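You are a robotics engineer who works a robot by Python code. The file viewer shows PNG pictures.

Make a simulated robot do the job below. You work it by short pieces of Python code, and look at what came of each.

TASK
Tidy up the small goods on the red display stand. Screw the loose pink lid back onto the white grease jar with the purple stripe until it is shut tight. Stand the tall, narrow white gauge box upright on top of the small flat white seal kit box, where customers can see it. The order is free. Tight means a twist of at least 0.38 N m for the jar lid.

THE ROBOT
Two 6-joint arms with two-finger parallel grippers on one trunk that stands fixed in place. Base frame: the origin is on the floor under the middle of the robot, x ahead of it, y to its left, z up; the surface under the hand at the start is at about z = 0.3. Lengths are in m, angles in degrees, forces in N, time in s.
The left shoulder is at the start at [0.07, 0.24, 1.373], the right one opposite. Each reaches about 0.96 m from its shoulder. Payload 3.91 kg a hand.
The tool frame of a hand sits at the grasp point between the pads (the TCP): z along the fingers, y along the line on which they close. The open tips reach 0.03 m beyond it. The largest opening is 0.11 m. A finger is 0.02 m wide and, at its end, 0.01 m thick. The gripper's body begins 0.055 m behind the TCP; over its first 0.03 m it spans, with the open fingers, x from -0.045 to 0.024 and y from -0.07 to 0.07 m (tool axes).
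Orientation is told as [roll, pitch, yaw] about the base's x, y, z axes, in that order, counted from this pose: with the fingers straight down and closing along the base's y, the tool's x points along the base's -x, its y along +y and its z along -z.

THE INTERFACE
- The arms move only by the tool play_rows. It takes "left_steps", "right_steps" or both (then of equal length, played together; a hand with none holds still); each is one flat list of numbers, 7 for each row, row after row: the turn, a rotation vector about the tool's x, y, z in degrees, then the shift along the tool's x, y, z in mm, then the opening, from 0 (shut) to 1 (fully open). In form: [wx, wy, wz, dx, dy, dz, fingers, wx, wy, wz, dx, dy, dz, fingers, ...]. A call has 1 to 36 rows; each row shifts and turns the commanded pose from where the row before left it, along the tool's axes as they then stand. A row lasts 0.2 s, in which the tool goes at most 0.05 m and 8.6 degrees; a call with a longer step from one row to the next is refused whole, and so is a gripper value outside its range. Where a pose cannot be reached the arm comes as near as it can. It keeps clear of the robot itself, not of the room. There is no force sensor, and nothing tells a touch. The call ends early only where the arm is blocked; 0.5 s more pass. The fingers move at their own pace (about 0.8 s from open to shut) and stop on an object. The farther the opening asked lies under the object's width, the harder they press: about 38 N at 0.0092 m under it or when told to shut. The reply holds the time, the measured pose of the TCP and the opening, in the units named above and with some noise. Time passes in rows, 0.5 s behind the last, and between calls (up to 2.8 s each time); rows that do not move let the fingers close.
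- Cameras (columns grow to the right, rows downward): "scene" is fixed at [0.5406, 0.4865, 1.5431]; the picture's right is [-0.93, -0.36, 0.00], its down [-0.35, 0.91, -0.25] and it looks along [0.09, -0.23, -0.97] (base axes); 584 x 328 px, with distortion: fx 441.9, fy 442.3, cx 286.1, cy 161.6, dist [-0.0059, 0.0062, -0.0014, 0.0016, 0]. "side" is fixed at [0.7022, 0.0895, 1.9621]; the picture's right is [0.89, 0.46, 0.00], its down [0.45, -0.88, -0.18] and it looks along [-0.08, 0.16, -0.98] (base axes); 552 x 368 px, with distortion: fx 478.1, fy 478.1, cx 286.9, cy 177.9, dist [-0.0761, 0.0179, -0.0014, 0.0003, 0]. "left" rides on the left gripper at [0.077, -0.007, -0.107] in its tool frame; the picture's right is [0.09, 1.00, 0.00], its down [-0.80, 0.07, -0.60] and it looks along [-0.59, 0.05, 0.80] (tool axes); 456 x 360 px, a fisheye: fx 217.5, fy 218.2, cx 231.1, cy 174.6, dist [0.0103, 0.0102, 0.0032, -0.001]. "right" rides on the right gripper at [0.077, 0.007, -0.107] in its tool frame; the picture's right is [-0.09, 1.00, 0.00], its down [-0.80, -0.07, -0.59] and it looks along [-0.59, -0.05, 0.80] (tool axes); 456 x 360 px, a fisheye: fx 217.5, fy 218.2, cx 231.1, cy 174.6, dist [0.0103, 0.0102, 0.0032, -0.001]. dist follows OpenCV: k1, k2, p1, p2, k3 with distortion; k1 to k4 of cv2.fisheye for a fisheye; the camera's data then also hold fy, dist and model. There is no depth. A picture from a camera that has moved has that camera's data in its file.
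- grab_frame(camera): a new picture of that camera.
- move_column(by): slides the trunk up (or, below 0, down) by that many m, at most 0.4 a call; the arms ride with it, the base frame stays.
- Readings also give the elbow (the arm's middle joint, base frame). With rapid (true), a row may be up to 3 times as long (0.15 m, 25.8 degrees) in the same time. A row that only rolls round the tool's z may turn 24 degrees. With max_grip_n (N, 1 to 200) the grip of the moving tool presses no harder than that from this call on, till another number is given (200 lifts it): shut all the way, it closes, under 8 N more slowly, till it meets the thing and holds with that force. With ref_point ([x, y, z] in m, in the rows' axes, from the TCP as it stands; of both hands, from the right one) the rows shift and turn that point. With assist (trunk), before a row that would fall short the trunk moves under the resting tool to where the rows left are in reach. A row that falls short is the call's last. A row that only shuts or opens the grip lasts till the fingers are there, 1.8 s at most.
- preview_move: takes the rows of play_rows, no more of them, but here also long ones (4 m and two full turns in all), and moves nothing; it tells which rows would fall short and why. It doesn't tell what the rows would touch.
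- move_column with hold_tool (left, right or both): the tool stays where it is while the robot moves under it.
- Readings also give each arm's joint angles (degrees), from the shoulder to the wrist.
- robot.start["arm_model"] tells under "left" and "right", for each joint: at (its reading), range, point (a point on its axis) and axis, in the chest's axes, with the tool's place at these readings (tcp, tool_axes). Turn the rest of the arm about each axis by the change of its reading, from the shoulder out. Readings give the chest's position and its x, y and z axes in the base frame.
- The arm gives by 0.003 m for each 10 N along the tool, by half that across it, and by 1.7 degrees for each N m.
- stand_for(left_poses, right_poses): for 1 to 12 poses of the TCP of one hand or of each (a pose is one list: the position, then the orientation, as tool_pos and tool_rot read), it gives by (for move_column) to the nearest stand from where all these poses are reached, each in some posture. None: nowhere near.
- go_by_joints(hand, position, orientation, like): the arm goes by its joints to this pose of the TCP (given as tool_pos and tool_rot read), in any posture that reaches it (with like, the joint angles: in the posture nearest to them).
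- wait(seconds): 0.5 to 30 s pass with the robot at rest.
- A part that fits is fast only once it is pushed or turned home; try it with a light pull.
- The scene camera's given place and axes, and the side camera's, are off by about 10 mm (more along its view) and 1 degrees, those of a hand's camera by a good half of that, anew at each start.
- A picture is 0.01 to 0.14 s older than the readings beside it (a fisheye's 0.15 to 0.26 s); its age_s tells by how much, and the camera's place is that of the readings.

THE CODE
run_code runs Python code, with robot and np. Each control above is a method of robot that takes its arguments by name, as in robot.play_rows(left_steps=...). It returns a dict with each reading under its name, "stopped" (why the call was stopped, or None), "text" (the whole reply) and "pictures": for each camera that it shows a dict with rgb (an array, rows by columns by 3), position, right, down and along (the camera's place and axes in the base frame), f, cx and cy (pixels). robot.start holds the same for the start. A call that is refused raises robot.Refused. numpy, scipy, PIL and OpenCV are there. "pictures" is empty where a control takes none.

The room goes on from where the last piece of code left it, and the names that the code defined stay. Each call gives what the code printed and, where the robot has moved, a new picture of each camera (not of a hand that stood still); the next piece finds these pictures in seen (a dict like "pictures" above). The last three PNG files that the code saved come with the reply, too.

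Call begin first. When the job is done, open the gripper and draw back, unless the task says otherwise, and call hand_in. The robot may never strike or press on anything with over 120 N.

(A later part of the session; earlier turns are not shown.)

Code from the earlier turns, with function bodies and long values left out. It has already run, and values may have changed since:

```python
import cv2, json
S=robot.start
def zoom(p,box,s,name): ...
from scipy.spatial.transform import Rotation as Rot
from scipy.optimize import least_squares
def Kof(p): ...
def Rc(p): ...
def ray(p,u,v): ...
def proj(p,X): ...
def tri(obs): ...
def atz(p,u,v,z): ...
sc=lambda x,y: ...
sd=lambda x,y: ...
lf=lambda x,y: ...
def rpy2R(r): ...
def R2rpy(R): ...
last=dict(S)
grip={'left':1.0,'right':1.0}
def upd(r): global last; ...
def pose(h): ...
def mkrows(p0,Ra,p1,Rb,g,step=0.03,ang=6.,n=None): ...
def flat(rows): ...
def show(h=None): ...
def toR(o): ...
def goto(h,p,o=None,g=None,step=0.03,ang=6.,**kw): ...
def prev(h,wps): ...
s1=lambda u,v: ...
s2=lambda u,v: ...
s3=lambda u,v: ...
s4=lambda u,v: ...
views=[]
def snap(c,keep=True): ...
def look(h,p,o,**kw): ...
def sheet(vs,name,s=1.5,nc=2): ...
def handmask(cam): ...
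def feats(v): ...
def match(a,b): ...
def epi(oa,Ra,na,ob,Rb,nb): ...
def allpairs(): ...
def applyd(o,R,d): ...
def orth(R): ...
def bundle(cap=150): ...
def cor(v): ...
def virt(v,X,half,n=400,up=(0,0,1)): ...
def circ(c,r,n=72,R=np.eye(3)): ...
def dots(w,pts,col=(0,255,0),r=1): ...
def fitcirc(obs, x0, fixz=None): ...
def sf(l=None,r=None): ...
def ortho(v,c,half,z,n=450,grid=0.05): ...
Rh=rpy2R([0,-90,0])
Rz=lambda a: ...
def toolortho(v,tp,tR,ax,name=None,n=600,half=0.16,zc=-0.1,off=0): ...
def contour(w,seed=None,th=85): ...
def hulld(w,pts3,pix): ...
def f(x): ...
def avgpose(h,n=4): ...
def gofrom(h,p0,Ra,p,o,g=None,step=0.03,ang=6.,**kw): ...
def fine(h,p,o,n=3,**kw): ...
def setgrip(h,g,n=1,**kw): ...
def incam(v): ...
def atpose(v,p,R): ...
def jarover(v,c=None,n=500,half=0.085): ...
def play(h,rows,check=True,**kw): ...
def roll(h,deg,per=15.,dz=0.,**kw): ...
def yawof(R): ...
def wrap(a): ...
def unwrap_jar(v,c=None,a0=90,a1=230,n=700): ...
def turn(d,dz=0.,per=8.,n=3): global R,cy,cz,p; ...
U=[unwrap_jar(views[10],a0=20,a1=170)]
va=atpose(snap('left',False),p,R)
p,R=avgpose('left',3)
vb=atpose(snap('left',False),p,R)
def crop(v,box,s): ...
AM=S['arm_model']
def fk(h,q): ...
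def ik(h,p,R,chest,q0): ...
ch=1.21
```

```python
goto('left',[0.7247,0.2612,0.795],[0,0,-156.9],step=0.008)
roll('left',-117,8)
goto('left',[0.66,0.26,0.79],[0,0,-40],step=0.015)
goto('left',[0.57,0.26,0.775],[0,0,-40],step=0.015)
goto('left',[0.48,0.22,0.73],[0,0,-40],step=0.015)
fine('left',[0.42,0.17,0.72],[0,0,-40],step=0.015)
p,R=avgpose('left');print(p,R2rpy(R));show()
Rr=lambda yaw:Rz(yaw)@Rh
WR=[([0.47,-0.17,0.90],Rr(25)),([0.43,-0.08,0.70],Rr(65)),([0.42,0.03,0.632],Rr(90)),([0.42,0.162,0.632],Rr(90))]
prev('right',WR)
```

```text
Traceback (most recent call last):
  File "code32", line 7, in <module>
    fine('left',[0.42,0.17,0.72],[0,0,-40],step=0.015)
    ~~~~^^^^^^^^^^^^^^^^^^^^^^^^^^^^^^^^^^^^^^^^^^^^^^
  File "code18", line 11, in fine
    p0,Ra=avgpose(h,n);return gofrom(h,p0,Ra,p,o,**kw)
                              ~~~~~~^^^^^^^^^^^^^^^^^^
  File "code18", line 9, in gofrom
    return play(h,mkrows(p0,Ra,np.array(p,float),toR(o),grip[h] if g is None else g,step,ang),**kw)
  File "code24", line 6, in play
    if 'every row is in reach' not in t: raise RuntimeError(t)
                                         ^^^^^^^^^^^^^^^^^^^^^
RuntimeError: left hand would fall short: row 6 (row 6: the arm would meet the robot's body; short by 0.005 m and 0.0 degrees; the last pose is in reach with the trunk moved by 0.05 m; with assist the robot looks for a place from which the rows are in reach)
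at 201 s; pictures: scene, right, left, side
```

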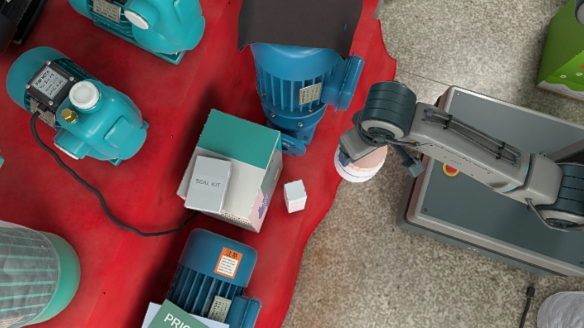

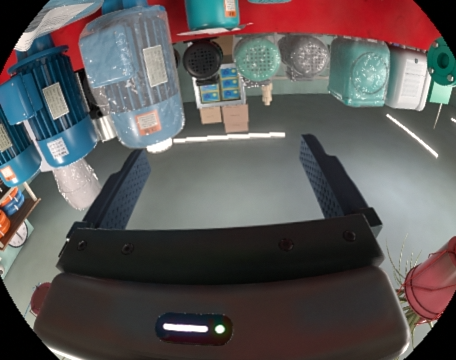

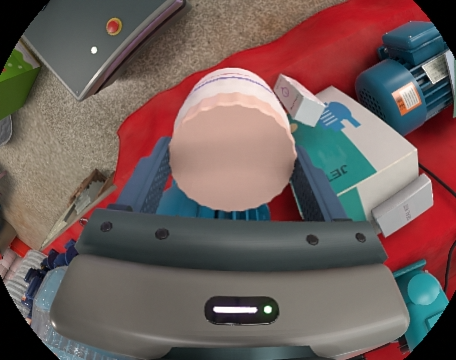

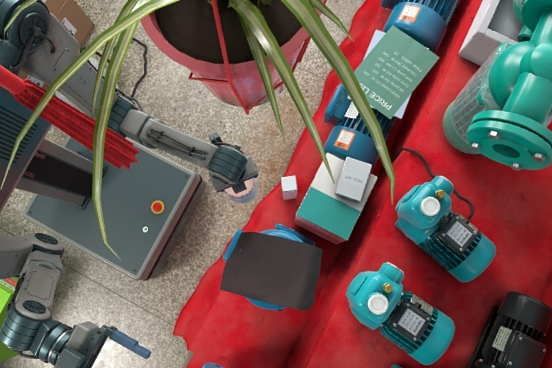

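```python
import warnings;warnings.filterwarnings('ignore')
def sf(l=None,r=None):
    kw={}
    if l: kw['left_poses']=[[*map(float,p),*map(float,R2rpy(toR(o)))] for p,o in l]
    if r: kw['right_poses']=[[*map(float,p),*map(float,R2rpy(toR(o)))] for p,o in r]
    return robot.stand_for(**kw).get('by')
Rr=lambda yaw:Rz(yaw)@Rh
print(last['time_s'])
for x in (0.43,0.47,0.52,0.58):
    for y in (0.08,0.12,0.16,0.20):
        L=[([x,y,0.76],[0,0,-40])]
        out=[]
        for yaw in (60,90,105):
            Rp=[([x,y,0.672],Rr(yaw))];out.append((yaw,sf(r=Rp),sf(L,Rp)))
        print(x,y,'L',sf(L),out)
```

```text
200.6
0.43 0.08 L None [(60, None, None), (90, None, None), (105, 0.0, None)]
0.43 0.12 L None [(60, None, None), (90, None, None), (105, None, None)]
0.43 0.16 L 0.2 [(60, None, None), (90, None, None), (105, None, None)]
0.43 0.2 L 0.1 [(60, None, None), (90, None, None), (105, None, None)]
0.47 0.08 L None [(60, None, None), (90, 0.0, None), (105, 0.0, None)]
0.47 0.12 L None [(60, None, None), (90, None, None), (105, None, None)]
0.47 0.16 L 0.1 [(60, None, None), (90, None, None), (105, None, None)]
0.47 0.2 L 0.1 [(60, None, None), (90, None, None), (105, None, None)]
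0.52 0.08 L None [(60, None, None), (90, -0.7, None), (105, -0.7, None)]
0.52 0.12 L 0.2 [(60, None, None), (90, None, None), (105, None, None)]
0.52 0.16 L 0.0 [(60, None, None), (90, None, None), (105, None, None)]
0.52 0.2 L 0.0 [(60, None, None), (90, None, None), (105, None, None)]
0.58 0.08 L None [(60, None, None), (90, -0.6, None), (105, -0.5, None)]
0.58 0.12 L 0.2 [(60, None, None), (90, None, None), (105, -0.7, None)]
0.58 0.16 L 0.0 [(60, None, None), (90, None, None), (105, None, None)]
0.58 0.2 L 0.0 [(60, None, None), (90, None, None), (105, None, None)]
at 201 s; pictures: scene, side
```

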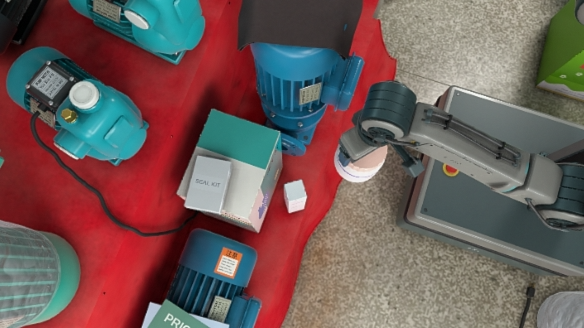

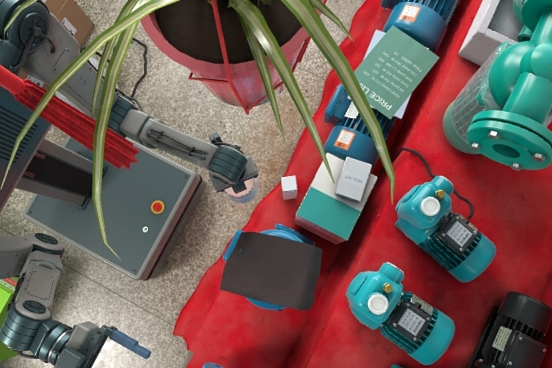

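```python
def jpath(h,qs):
    ch=np.array(last['chest position']);p0,Ra=pose(h);rows=[]
    q0=np.array(last[h+'_joint angles']);a,b,_=fk(h,q0);off=p0-a
    for q in qs:
        a,b,_=fk(h,q);a=a+off;b=orth(b);rows+=mkrows(p0,Ra,a,b,grip[h],n=1);p0,Ra=a,b
    return rows
q0=np.array(last['right_joint angles']);print(q0)
for j1 in (0,10,20,35,50,70):
  for j4 in (50,90):
    qa=np.array([j1,0,0,j4,30,-60,-30.])
    qs=[q0+(qa-q0)*t for t in np.linspace(0,1,7)[1:]]+[qa+[0,-a,0,0,0,0,0] for a in range(1,24)]
    t=robot.preview_move(right_steps=flat(jpath('right',qs)))['text'];print(j1,j4,t[:170])
```

```text
[  8.4  -8.5   0.  143.7  -1.4 -61.6  -7.8]
0 50 right hand would fall short: row 20, 21, 22, 23, 24, 25, 26, 27, 28, 29 (row 20: the arm would meet the robot's body; short by 0.014 m and 1.0 degrees; no clear posture r
0 90 right hand would fall short: row 20, 21, 22, 23, 24, 25, 26, 27, 28, 29 (row 20: the arm would meet the robot's body; short by 0.012 m and 1.0 degrees; no clear posture r
10 50 right hand would fall short: row 19, 20, 21, 22, 23, 24, 25, 26, 27, 28, 29 (row 19: the arm would meet the robot's body; short by 0.003 m and 0.0 degrees; no clear postu
10 90 right hand would fall short: row 19, 20, 21, 22, 23, 24, 25, 26, 27, 28, 29 (row 19: the arm would meet the robot's body; short by 0.004 m and 0.0 degrees; the last pose 
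20 50 right hand would fall short: row 19, 20, 21, 22, 23, 24, 25, 26, 27, 28, 29 (row 19: the arm would meet the robot's body; short by 0.012 m and 1.0 degrees; no clear postu
20 90 right hand would fall short: row 19, 20, 21, 22, 23, 24, 25, 26, 27, 28, 29 (row 19: the arm would meet the robot's body; short by 0.009 m and 1.0 degrees; the last pose 
35 50 right hand would fall short: row 24, 25, 26, 27, 28, 29 (row 24: the arm would meet the robot's body; short by 0.014 m and 1.0 degrees; the last pose is in reach with the
35 90 right hand would fall short: row 24, 25, 26, 27, 28, 29 (row 24: the arm would meet the robot's body; short by 0.009 m and 1.0 degrees; the last pose is in reach with the
50 50 right hand would fall short: row 29 (row 29: the arm would meet the robot's body; short by 0.017 m and 1.0 degrees; the last pose is in reach with the trunk moved by 0.1 
50 90 right hand would fall short: row 29 (row 29: the arm would meet the robot's body; short by 0.012 m and 1.0 degrees; the last pose is in reach with the trunk moved by -0.0
70 50 every row is in reach
70 90 every row is in reach
at 201 s; pictures: scene, side
```

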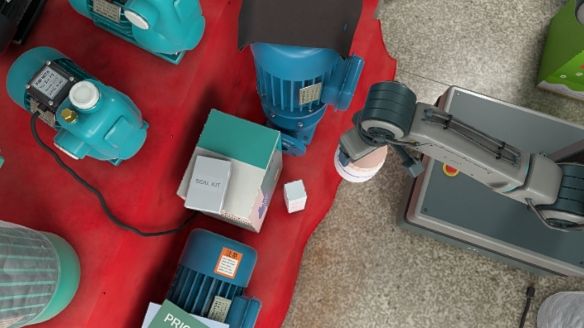

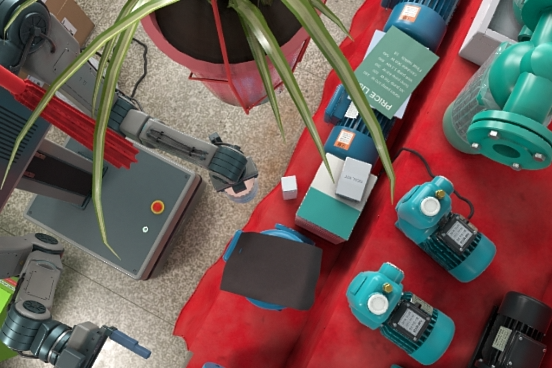

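```python
Rx=lambda a:Rot.from_euler('x',a,degrees=True).as_matrix()
ch=last['chest position'][2];print(ch)
def meet(x,y,z,phi,yawL=-40,yawR=90):
    T=Rx(-phi);pl=np.array([x,y,z]);RL=T@rpy2R([0,0,yawL]);RR=T@Rr(yawR)
    pr=pl+RL[:,2]*0.088-RR[:,2]*0.008
    return pl,RL,pr,RR
for phi in (20,25):
  for x,y,z in ((0.44,0.10,0.56),(0.44,0.09,0.56),(0.44,0.08,0.56),(0.44,0.09,0.59),(0.44,0.08,0.59)):
    pl,RL,pr,RR=meet(x,y,z,phi)
    print(phi,(x,y,z),RL[:,2].round(2),ik('left',pl,RL,ch,[10,0,0,90,0,-100,0])[:2],ik('right',pr,RR,ch,[10,-15,0,60,60,-60,-90])[:2])
```

```text
1.212
20 (0.44, 0.1, 0.56) [ 0.   -0.34 -0.94] (array([ -0.5,  -9. ,   0. ,  82.3,  11.2, -82.1, -41.6]), 0.0) (array([  26.1,   -9.3,    0. ,    6. ,   77.2,  -63.6, -144.1]), 2.0)
20 (0.44, 0.09, 0.56) [ 0.   -0.34 -0.94] (array([ -0.4, -10.2,   0. ,  82. ,  10. , -81.8, -41.5]), 0.0) (array([  26.1,   -8.5,    0. ,    6. ,   77.4,  -64.6, -144.3]), 0.8)
20 (0.44, 0.08, 0.56) [ 0.   -0.34 -0.94] (array([ -0.4, -11.3,   0. ,  81.6,   8.8, -81.5, -41.4]), 0.0) (array([  24.8,   -7.8,    0. ,    8.8,   76.7,  -65.9, -142.9]), 0.0)
20 (0.44, 0.09, 0.59) [ 0.   -0.34 -0.94] (array([ -1.1, -10.9,   0. ,  87.4,   9.2, -86.5, -40.8]), 0.0) (array([  13.5,   -9.1,    0. ,   35.1,   68.7,  -69.8, -127.1]), 0.0)
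20 (0.44, 0.08, 0.59) [ 0.   -0.34 -0.94] (array([ -1.1, -12.2,   0. ,  87. ,   7.9, -86.2, -40.7]), 0.0) (array([  13.1,   -8.4,    0. ,   35.9,   69. ,  -70.6, -126.8]), 0.0)
25 (0.44, 0.1, 0.56) [ 0.   -0.42 -0.91] (array([ -0.4,  -7.1,   0. ,  81.5,  18.2, -81.7, -42.8]), 0.0) (array([  16.6,   -9.6,    0. ,   27.6,   66.2,  -64.4, -129.6]), 0.0)
25 (0.44, 0.09, 0.56) [ 0.   -0.42 -0.91] (array([ -0.3,  -8.2,   0. ,  81.2,  17. , -81.4, -42.6]), 0.0) (array([  16. ,   -8.9,    0. ,   28.8,   66.4,  -65.3, -129.2]), 0.0)
25 (0.44, 0.08, 0.56) [ 0.   -0.42 -0.91] (array([ -0.3,  -9.4,   0. ,  80.9,  15.9, -81.1, -42.5]), 0.0) (array([  15.6,   -8.1,    0. ,   29.9,   66.5,  -66.2, -128.9]), 0.0)
25 (0.44, 0.09, 0.59) [ 0.   -0.42 -0.91] (array([ -1. ,  -8.9,   0. ,  86.7,  16.3, -86.1, -41.3]), 0.0) (array([  10.3,   -9.5,    0. ,   43.5,   61.8,  -69.2, -120.5]), 0.0)
25 (0.44, 0.08, 0.59) [ 0.   -0.42 -0.91] (array([ -1. , -10.1,   0. ,  86.5,  15. , -85.8, -41.3]), 0.0) (array([  10. ,   -8.7,    0. ,   44.2,   62.3,  -70. , -120.4]), 0.0)
at 201 s; pictures: none, as the robot has not moved
```

```python
pl,RL,pr,RR=meet(0.435,0.088,0.585,25)
goto('left',[0.44,0.19,0.65],Rx(-10)@rpy2R([0,0,-40]),step=0.015,ang=3)
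fine('left',pl,RL,step=0.015,ang=3)
show('left')
WR=[([0.47,-0.20,0.88],Rr(15)),([0.43,-0.15,0.68],Rx(-15)@Rr(60)),(pr-RR[:,2]*0.11,RR),(pr,RR)]
prev('right',WR)
for a,b in WR: print(a,ik('right',np.array(a),b,ch,[10,-15,0,60,60,-60,-90]))
```

```text
left [0.434, 0.0889, 0.5854] [-19.8, -15.7, -37.2] open 0.0839 j [-2.0, -9.2, 0.0, 87.4, 15.8, -85.6, -41.5] elb [0.0752, 0.172, 0.8085]
every row is in reach
[0.47, -0.2, 0.88] (array([-22.7,   2.2,   0. , 124.3,  52.3, -18. , -48.8]), 0.0, array([-0.072, -0.257,  0.827]))
[0.43, -0.15, 0.68] (array([ -14.7,    9.6,    0. ,   92.7,   91.5,  -57.2, -103.5]), 0.0, array([-0.015, -0.31 ,  0.816]))
[ 0.435  -0.0561  0.5551] (array([   3.8,   -1.1,    0. ,   61.2,   66. ,  -79.3, -112.5]), 0.0, array([ 0.115, -0.233,  0.805]))
[0.435  0.0436 0.5086] (array([  10.1,   -9.3,    0. ,   42.8,   62.3,  -69. , -121.4]), 0.0, array([ 0.158, -0.175,  0.818]))
at 206 s; pictures: scene, right, left, side
```

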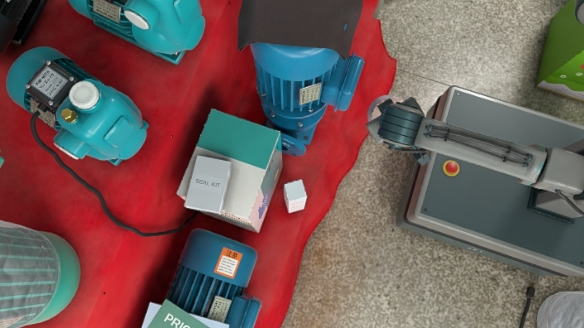

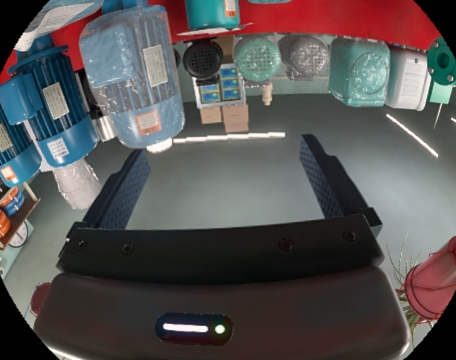

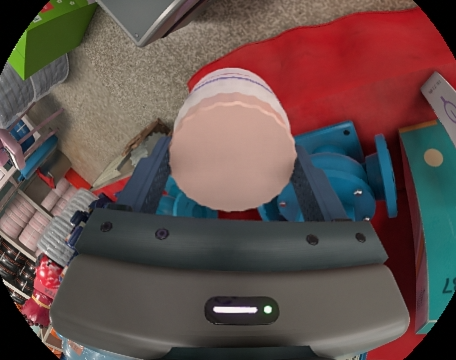

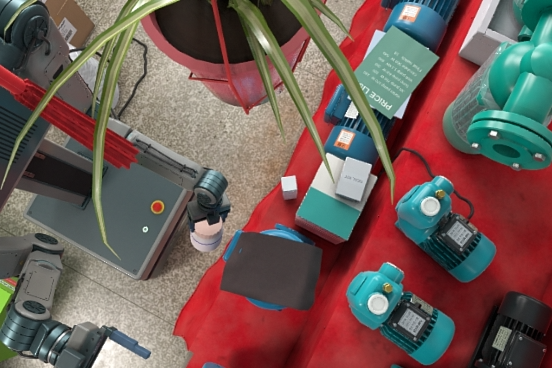

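```python
for a,b in WR[:2]: goto('right',a,b,step=0.025,ang=5)
fine('right',*WR[2],step=0.02,ang=4)
pL,RLm=avgpose('left',4);pRm,RRm=avgpose('right',4)
print(pL,pRm,Rot.from_matrix(RRm.T@RR).as_rotvec(degrees=True),Rot.from_matrix(RLm.T@RL).as_rotvec(degrees=True));show()
vr=snap('right',False)
def jardots(w,pL,RLm):
    for d,r,c in ((0.0138,.0434,(0,255,0)),(0.036,.0434,(0,255,0)),(0.0625,.0485,(255,0,0)),(0.121,.0475,(0,0,255))):
        dots(w,circ(pL+RLm[:,2]*d,r,36,RLm),c)
w=virt(vr,pL+RLm[:,2]*0.07,0.11,700,up=-RLm[:,2]);jardots(w,pL,RLm)
for s_ in(-1,1): dots(w,[pRm+RRm@[a,s_*0.055,0.03] for a in(-.01,0,.01)],(255,255,0),2)
sheet([w],'a.png',1,1)
```

```text
[0.4341 0.0891 0.585 ] [ 0.4351 -0.0556  0.5528] [ 0.411  -0.2995  0.2874] [-0.0035 -0.1362  0.1022]
left [0.4341, 0.0891, 0.585] [-19.7, -15.6, -37.2] open 0.0839 j [-2.0, -9.2, 0.0, 87.3, 15.8, -85.6, -41.5] elb [0.0749, 0.1734, 0.8049]
right [0.4351, -0.0556, 0.5528] [-0.3, -64.7, 90.7] open 0.1099 j [3.9, -1.2, 0.0, 61.5, 65.4, -79.6, -112.6] elb [0.1176, -0.231, 0.8037]
at 220 s; pictures: scene, right, side, a.png
```

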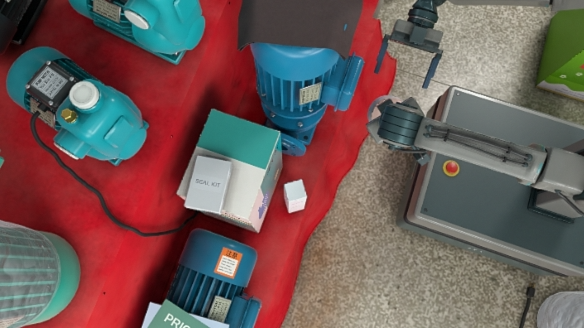

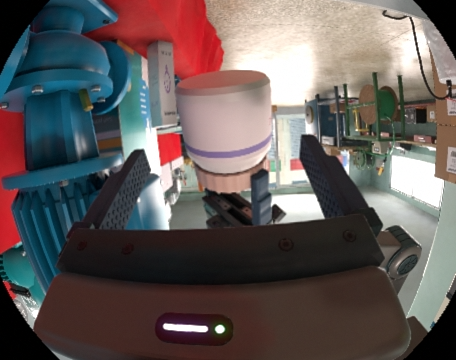

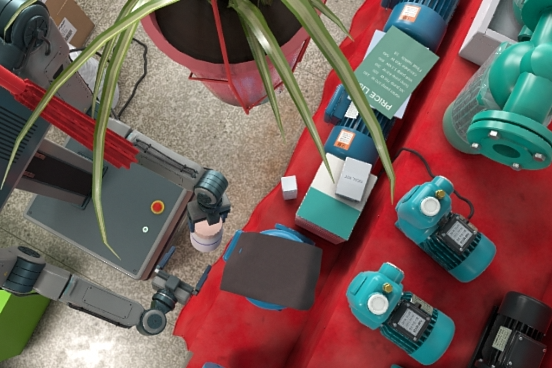

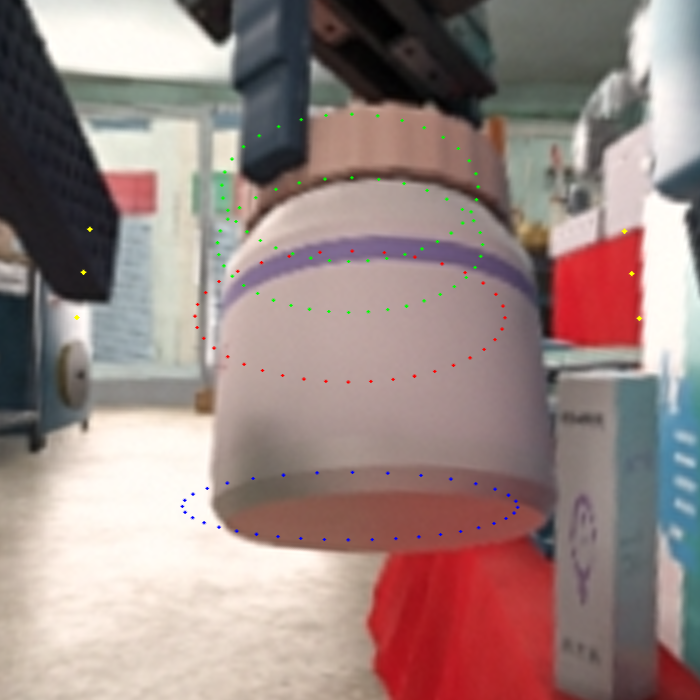

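```python
prt=pL+RLm[:,2]*0.088-RR[:,2]*0.008
gofrom('right',pRm,RRm,prt-RR[:,2]*0.05,RR,step=0.01)
pRm,RRm=avgpose('right',4);print(RR.T@(pRm-prt)*1000,Rot.from_matrix(RRm.T@RR).as_rotvec(degrees=True))
vr=snap('right',False);s=snap('scene',False);s2_=snap('side',False)
sheet([crop(vr,(100,20,360,280),3),virt(s2_,prt,0.13,780,up=(1,0,0))],'a.png',1,2)
```

```text
[ -0.2816   0.2361 -49.9238] [ 0.125  -0.2    -0.0002]
at 224 s; pictures: scene, right, side, a.png
```

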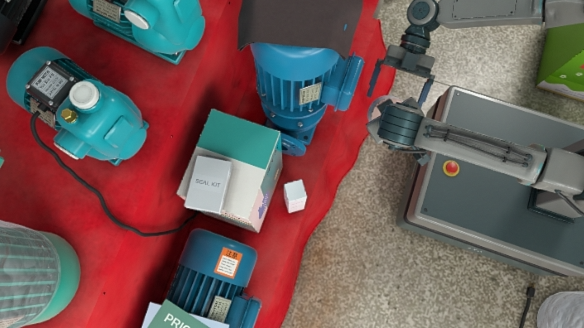

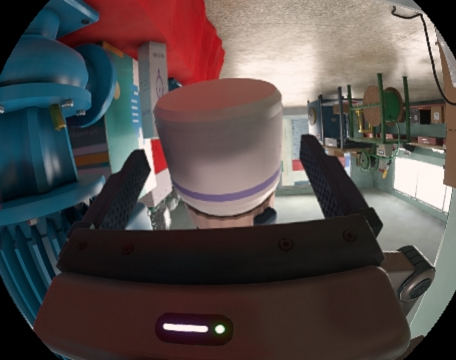

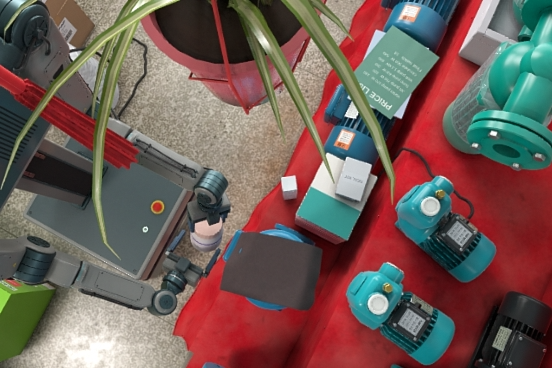

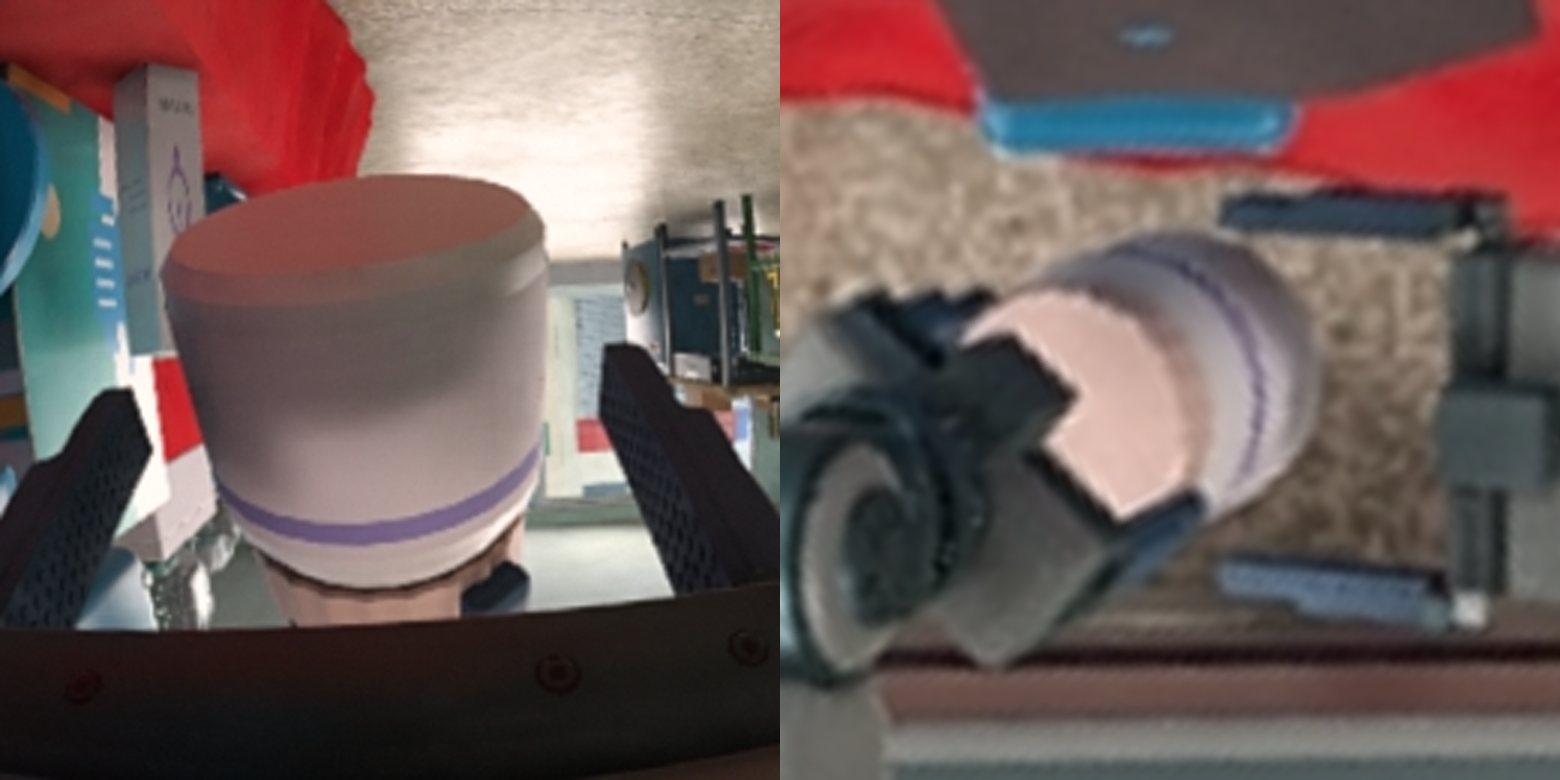

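```python
gofrom('right',pRm,RRm,prt,RR,step=0.007)
pRm,RRm=avgpose('right',4);print(RR.T@(pRm-prt)*1000,Rot.from_matrix(RRm.T@RR).as_rotvec(degrees=True))
pL2,RL2=avgpose('left',4);print(RR.T@(pL2-pL)*1000,Rot.from_matrix(RLm.T@RL2).as_rotvec(degrees=True))
vr=snap('right',False);s2_=snap('side',False)
sheet([crop(vr,(100,20,360,280),3),virt(s2_,prt,0.13,780,up=(1,0,0))],'a.png',1,2)
```

```text
[-0.3071 -0.4639 -2.9593] [-0.407   0.2018 -0.4202]
[-0.1072  0.025   0.1707] [-0.0286  0.0292 -0.2151]
at 230 s; pictures: scene, right, side, a.png
```

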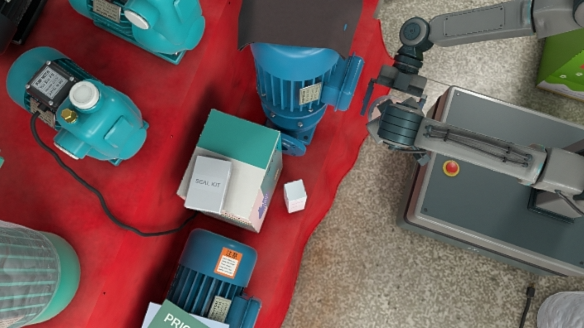

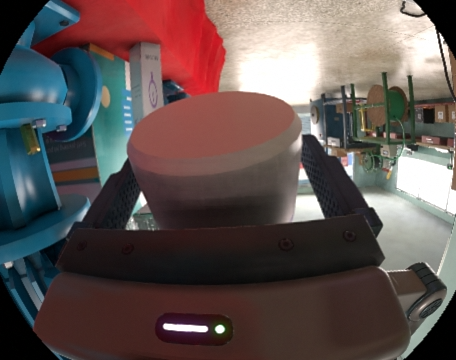

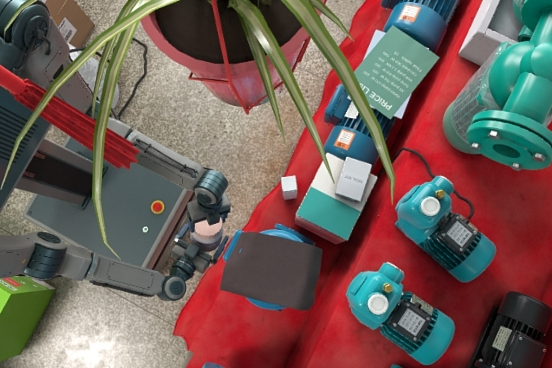

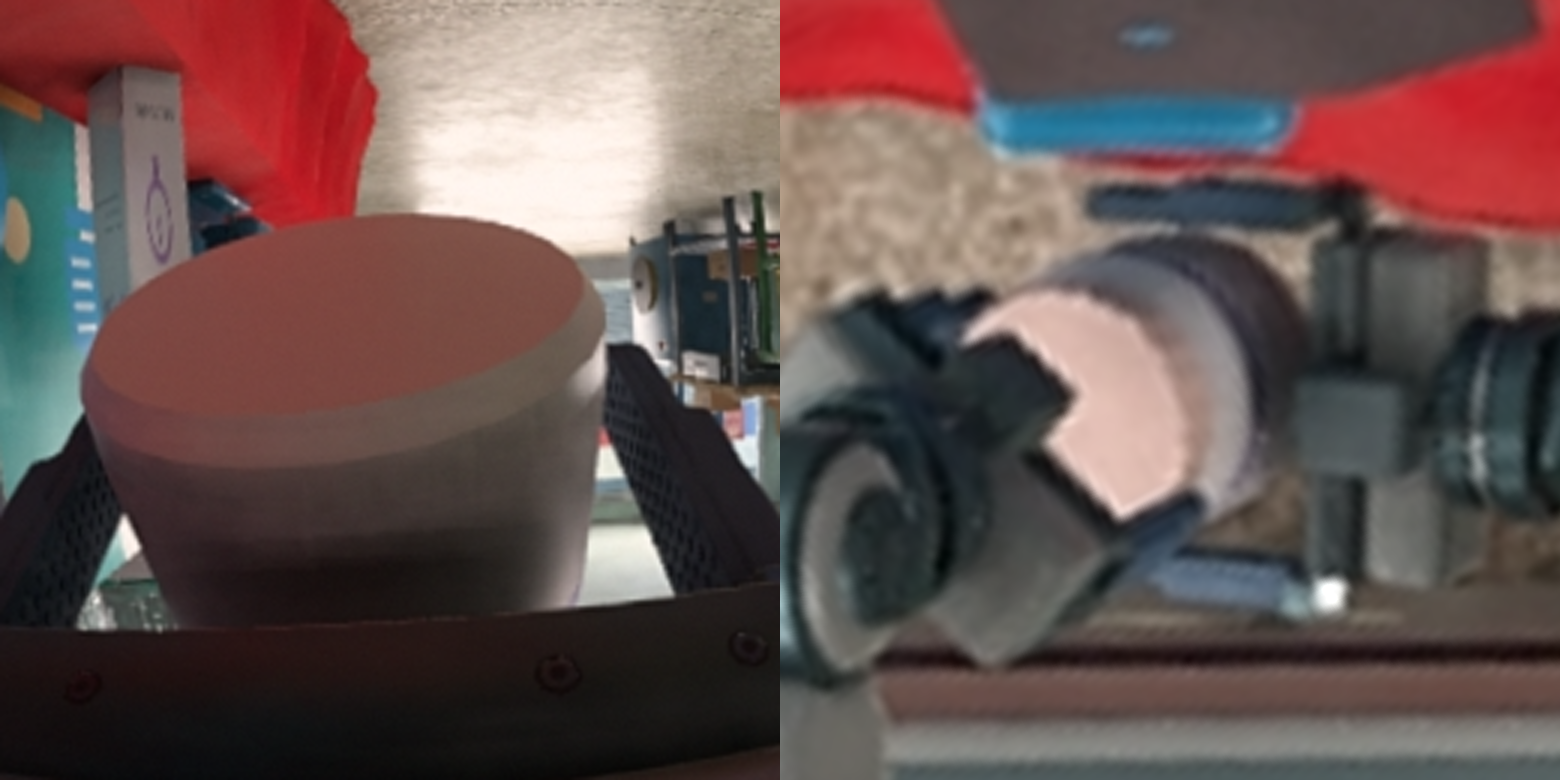

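```python
Lref=(pL2,RL2);j7ref=last['left_joint angles'][6];croll=0.
def rollmeas(R): return Rot.from_matrix(Lref[1].T@R).as_rotvec(degrees=True)
def twist(d,per=2.,n=2):
    global croll
    roll('left',d,per);croll+=d
    m0=rollmeas(pose('left')[1])[2];j0=j7ref-last['left_joint angles'][6]
    ms=[];rr=[]
    for i in range(n):
        upd(robot.wait(seconds=0.5));ms.append(rollmeas(pose('left')[1]));rr.append(Rot.from_matrix(RRm.T@pose('right')[1]).as_rotvec(degrees=True))
    m=np.mean(ms,0);rr=np.mean(rr,0)
    print('cmd %.1f lag first %.2f settled %.2f j7lag %.2f | tilt'%(croll,croll-m0,croll-m[2],croll-j0),m[:2].round(2),'R turn',rr.round(2),'dp',(RL.T@(pose('left')[0]-Lref[0])*1000).round(1),last['left_opening'],last['right_opening'])
    return croll-m0
for i in range(5): twist(3)
setgrip('right',0.0,max_grip_n=12);setgrip('right',0.0,n=3,max_grip_n=200)
twist(0.001);show()
vl0=snap('left',False)
```

```text
cmd 3.0 lag first -0.33 settled -0.33 j7lag -0.10 | tilt [ 0.09 -0.21] R turn [ 0. -0.  0.] dp [-2.2 -0.5  0.5] 0.0839 0.1099
cmd 6.0 lag first -0.39 settled -0.39 j7lag -0.20 | tilt [ 0.3  -0.02] R turn [ 0. -0.  0.] dp [-2.6 -0.3  0.9] 0.0839 0.1099
cmd 9.0 lag first -0.38 settled -0.38 j7lag -0.20 | tilt [ 0.22 -0.02] R turn [ 0. -0.  0.] dp [-1.7 -0.6 -0. ] 0.0839 0.1099
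cmd 12.0 lag first -0.24 settled -0.24 j7lag -0.10 | tilt [ 0.16 -0.01] R turn [ 0. -0.  0.] dp [-0.6  0.5 -0.5] 0.0839 0.1099
cmd 15.0 lag first -0.20 settled -0.32 j7lag -0.10 | tilt [ 0.13 -0.2 ] R turn [ 0. -0.  0.] dp [-1.   0.5 -0.3] 0.0839 0.1099
cmd 15.0 lag first -0.32 settled -0.29 j7lag -0.10 | tilt [ 0.32 -0.08] R turn [-0.09 -0.2  -0.04] dp [-0.6  0.3 -0.4] 0.0839 0.0935
left [0.4347, 0.0893, 0.5854] [-15.3, -20.2, -52.3] open 0.0839 j [-1.8, -9.1, 0.0, 87.1, 16.1, -85.9, -56.6] elb [0.0747, 0.1778, 0.8061]
right [0.4342, 0.0425, 0.51] [0.5, -65.4, 89.1] open 0.0935 j [9.1, -9.4, 0.0, 44.6, 62.4, -69.2, -120.6] elb [0.1521, -0.1713, 0.8144]
at 243 s; pictures: scene, right, left, side
```

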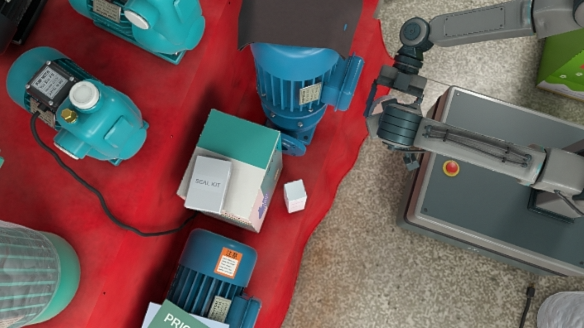

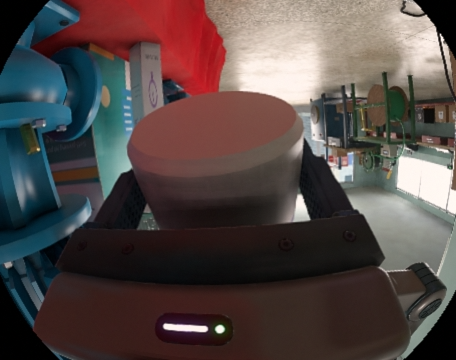

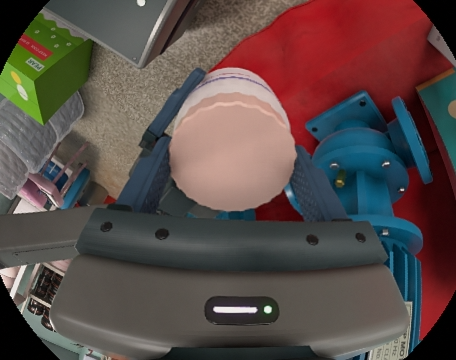

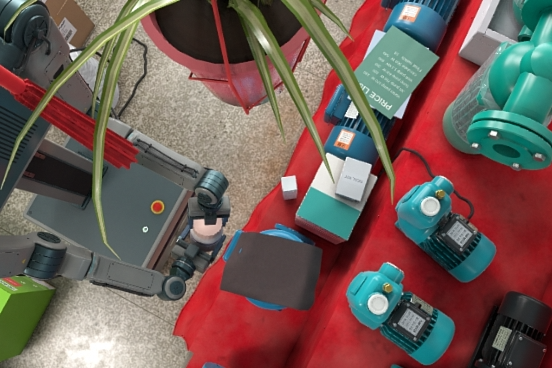

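```python
for i in range(8):
    lag=twist(3)
    if lag+0.3>1.0: break
vl1=snap('left',False)
sheet([crop(vl0,(140,40,320,220),4),crop(vl1,(140,40,320,220),4)],'a.png',1,2)
```

```text
cmd 18.0 lag first 0.70 settled 0.51 j7lag 0.90 | tilt [0.35 0.05] R turn [ 0.76 -0.1  -0.04] dp [-0.7  0.3 -0.3] 0.0839 0.0935
at 245 s; pictures: scene, side, a.png
```

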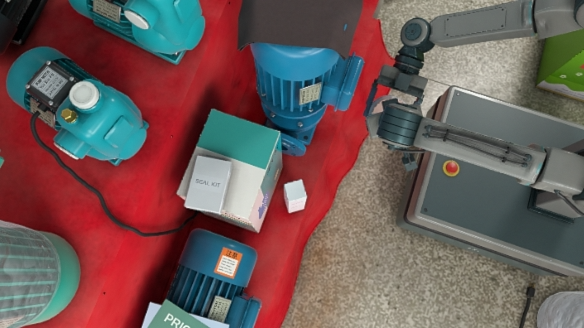

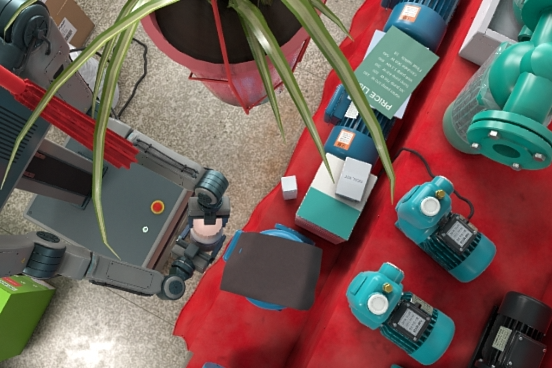

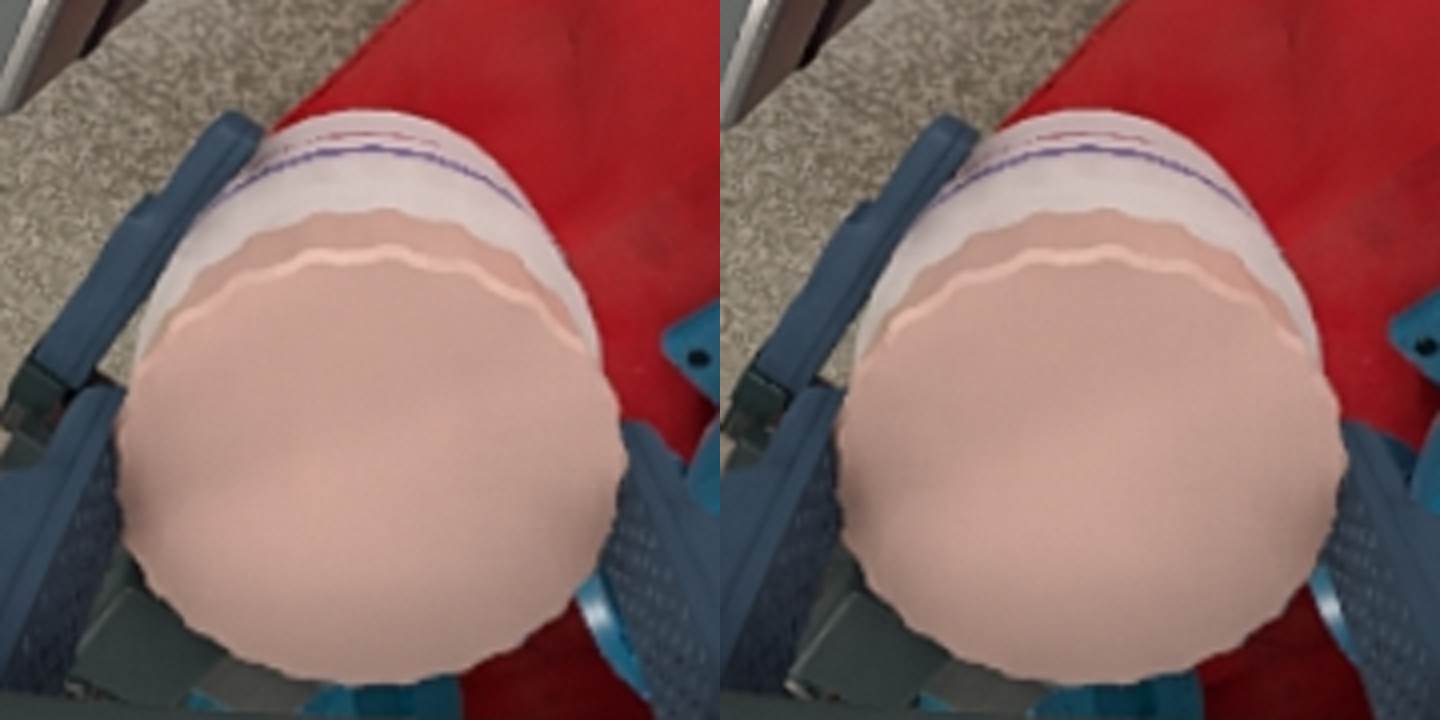

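```python
twist(0.001,n=2)
for i in range(3):
    lag=twist(1.5,n=3)
    if lag+0.3>1.35: break
vl2=snap('left',False)
sheet([crop(vl0,(140,40,320,220),4),crop(vl2,(140,40,320,220),4)],'a.png',1,2)
```

```text
cmd 18.0 lag first 0.52 settled 0.52 j7lag 0.60 | tilt [0.3  0.09] R turn [ 0.71 -0.1  -0.04] dp [-0.7  0.3 -0.3] 0.0839 0.0935
cmd 19.5 lag first 0.75 settled 0.77 j7lag 1.00 | tilt [0.26 0.09] R turn [ 0.78 -0.17 -0.06] dp [-0.9  0.2 -0.5] 0.0839 0.0935
cmd 21.0 lag first 0.61 settled 0.50 j7lag 0.90 | tilt [ 0.18 -0.23] R turn [ 0.81  0.03 -0.34] dp [-2.2 -0.2  0.8] 0.0839 0.0935
cmd 22.5 lag first 0.73 settled 0.51 j7lag 0.80 | tilt [ 0.11 -0.1 ] R turn [ 0.81 -0.   -0.36] dp [-1.9  0.4  0.6] 0.0839 0.0935
at 252 s; pictures: scene, left, side, a.png
```

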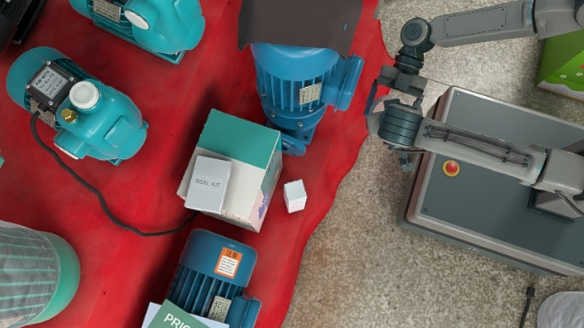

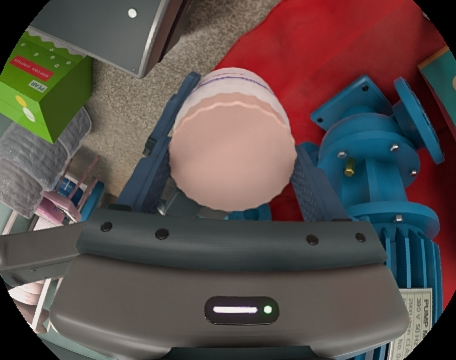

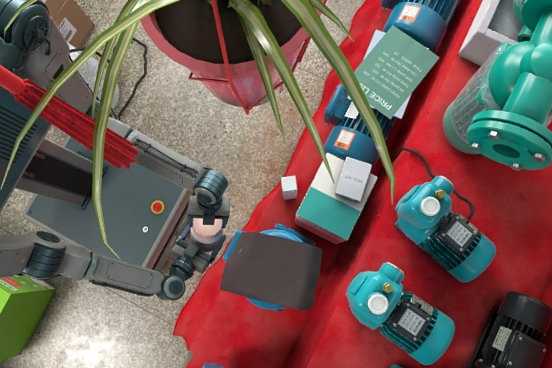

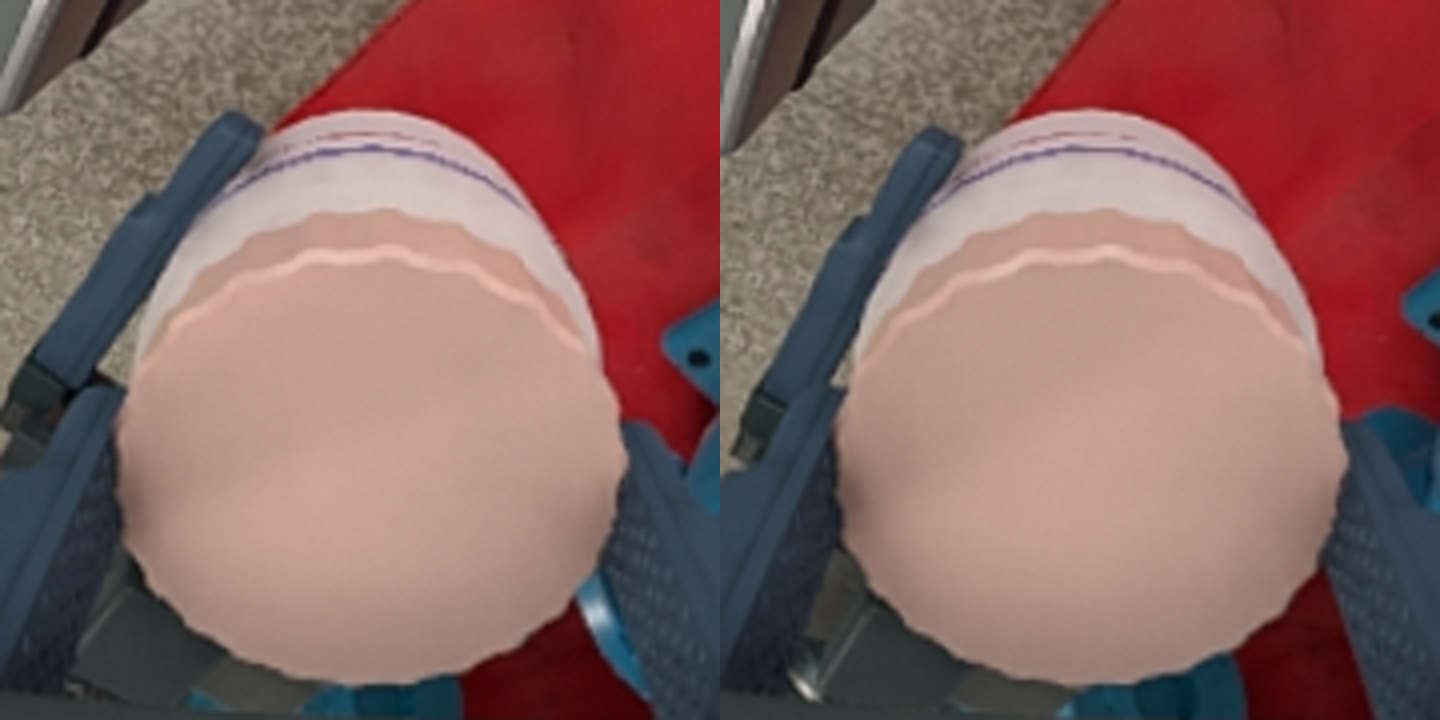

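```python
for i in range(6):
    lag=twist(4,n=2)
    if lag+0.3>1.5: break
vl3=snap('left',False)
sheet([crop(vl0,(140,40,320,220),4),crop(vl3,(140,40,320,220),4)],'a.png',1,2)
```

```text
cmd 26.5 lag first 0.82 settled 0.78 j7lag 1.00 | tilt [ 0.24 -0.38] R turn [ 0.93  0.1  -0.38] dp [-0.7 -0.3  1.2] 0.0839 0.0935
cmd 30.5 lag first 1.05 settled 0.96 j7lag 1.20 | tilt [ 0.17 -0.04] R turn [ 1.15 -0.15 -0.21] dp [-1.4 -0.5  1.1] 0.0839 0.0935
cmd 34.5 lag first 1.32 settled 1.37 j7lag 1.50 | tilt [ 0.04 -0.19] R turn [ 1.58 -0.   -0.38] dp [-1.  -0.6  1.3] 0.0839 0.0934
at 258 s; pictures: scene, left, side, a.png
```

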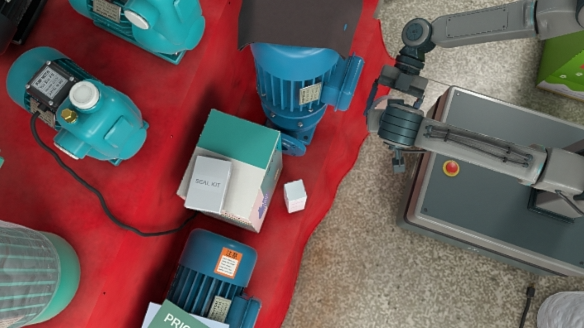

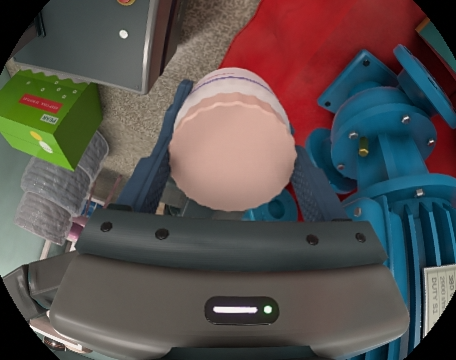

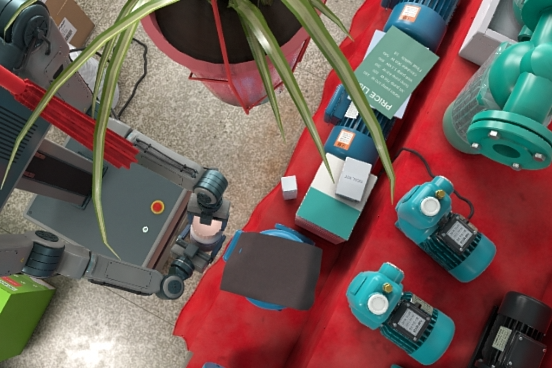

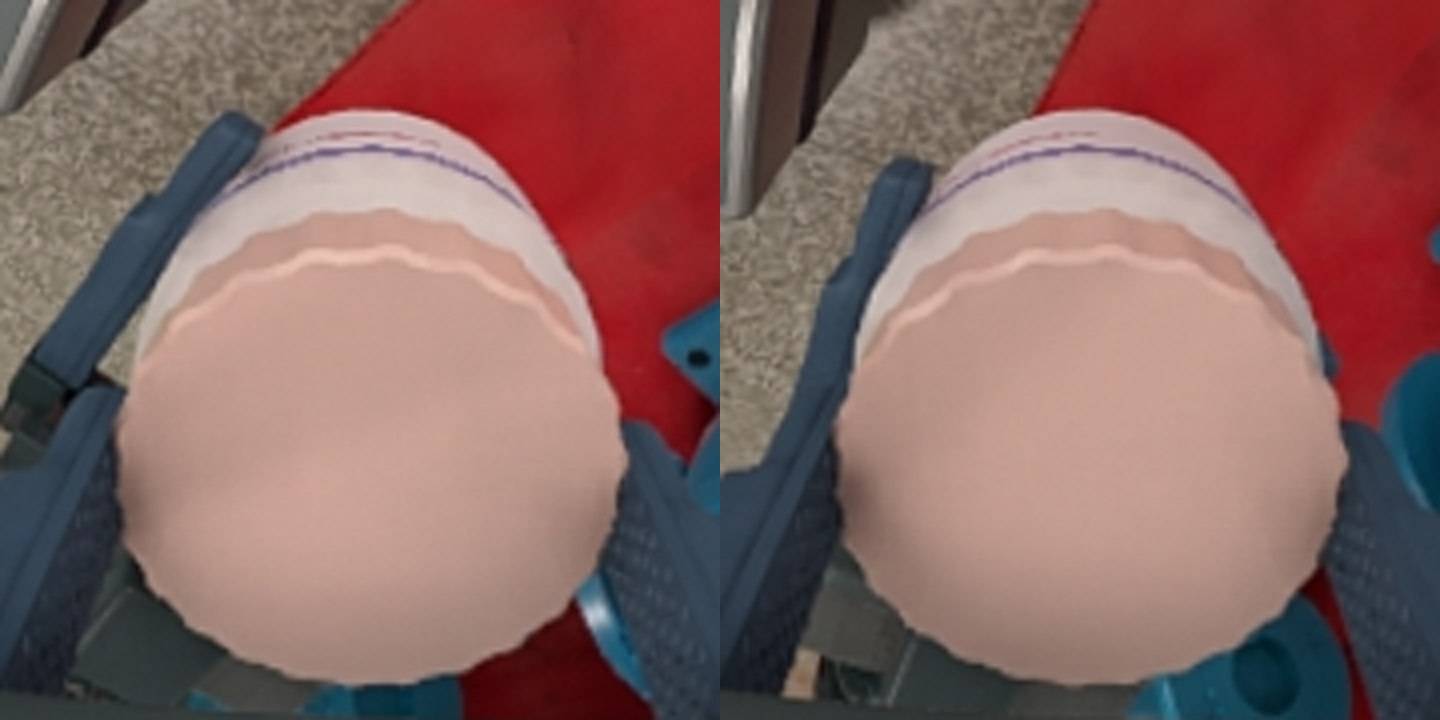

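```python
setgrip('right',1.0,n=3)
twist(0.001)
pRm2,RRm2=avgpose('right',2)
gofrom('right',pRm2,RRm2,prt-RR[:,2]*0.06,RR,step=0.01)
vr=snap('right',False)
goto('right',prt-RR[:,2]*0.12,RR,step=0.02)
show()
sheet([crop(vr,(100,20,360,280),3)],'a.png',1,1)
```

```text
cmd 34.5 lag first -0.26 settled -0.26 j7lag -0.10 | tilt [ 0.09 -0.32] R turn [ 0.01  0.2  -0.51] dp [-1.1 -0.7  0.9] 0.0839 0.1097
left [0.4344, 0.0876, 0.5847] [-7.2, -24.2, -72.9] open 0.0839 j [-2.0, -9.2, 0.0, 87.4, 16.0, -85.6, -76.1] elb [0.0748, 0.1736, 0.8097]
right [0.4333, -0.0636, 0.5609] [0.3, -65.0, 89.7] open 0.1097 j [2.8, -0.3, 0.0, 63.6, 66.6, -80.3, -111.6] elb [0.1086, -0.2387, 0.8045]
at 265 s; pictures: scene, right, side, a.png
```

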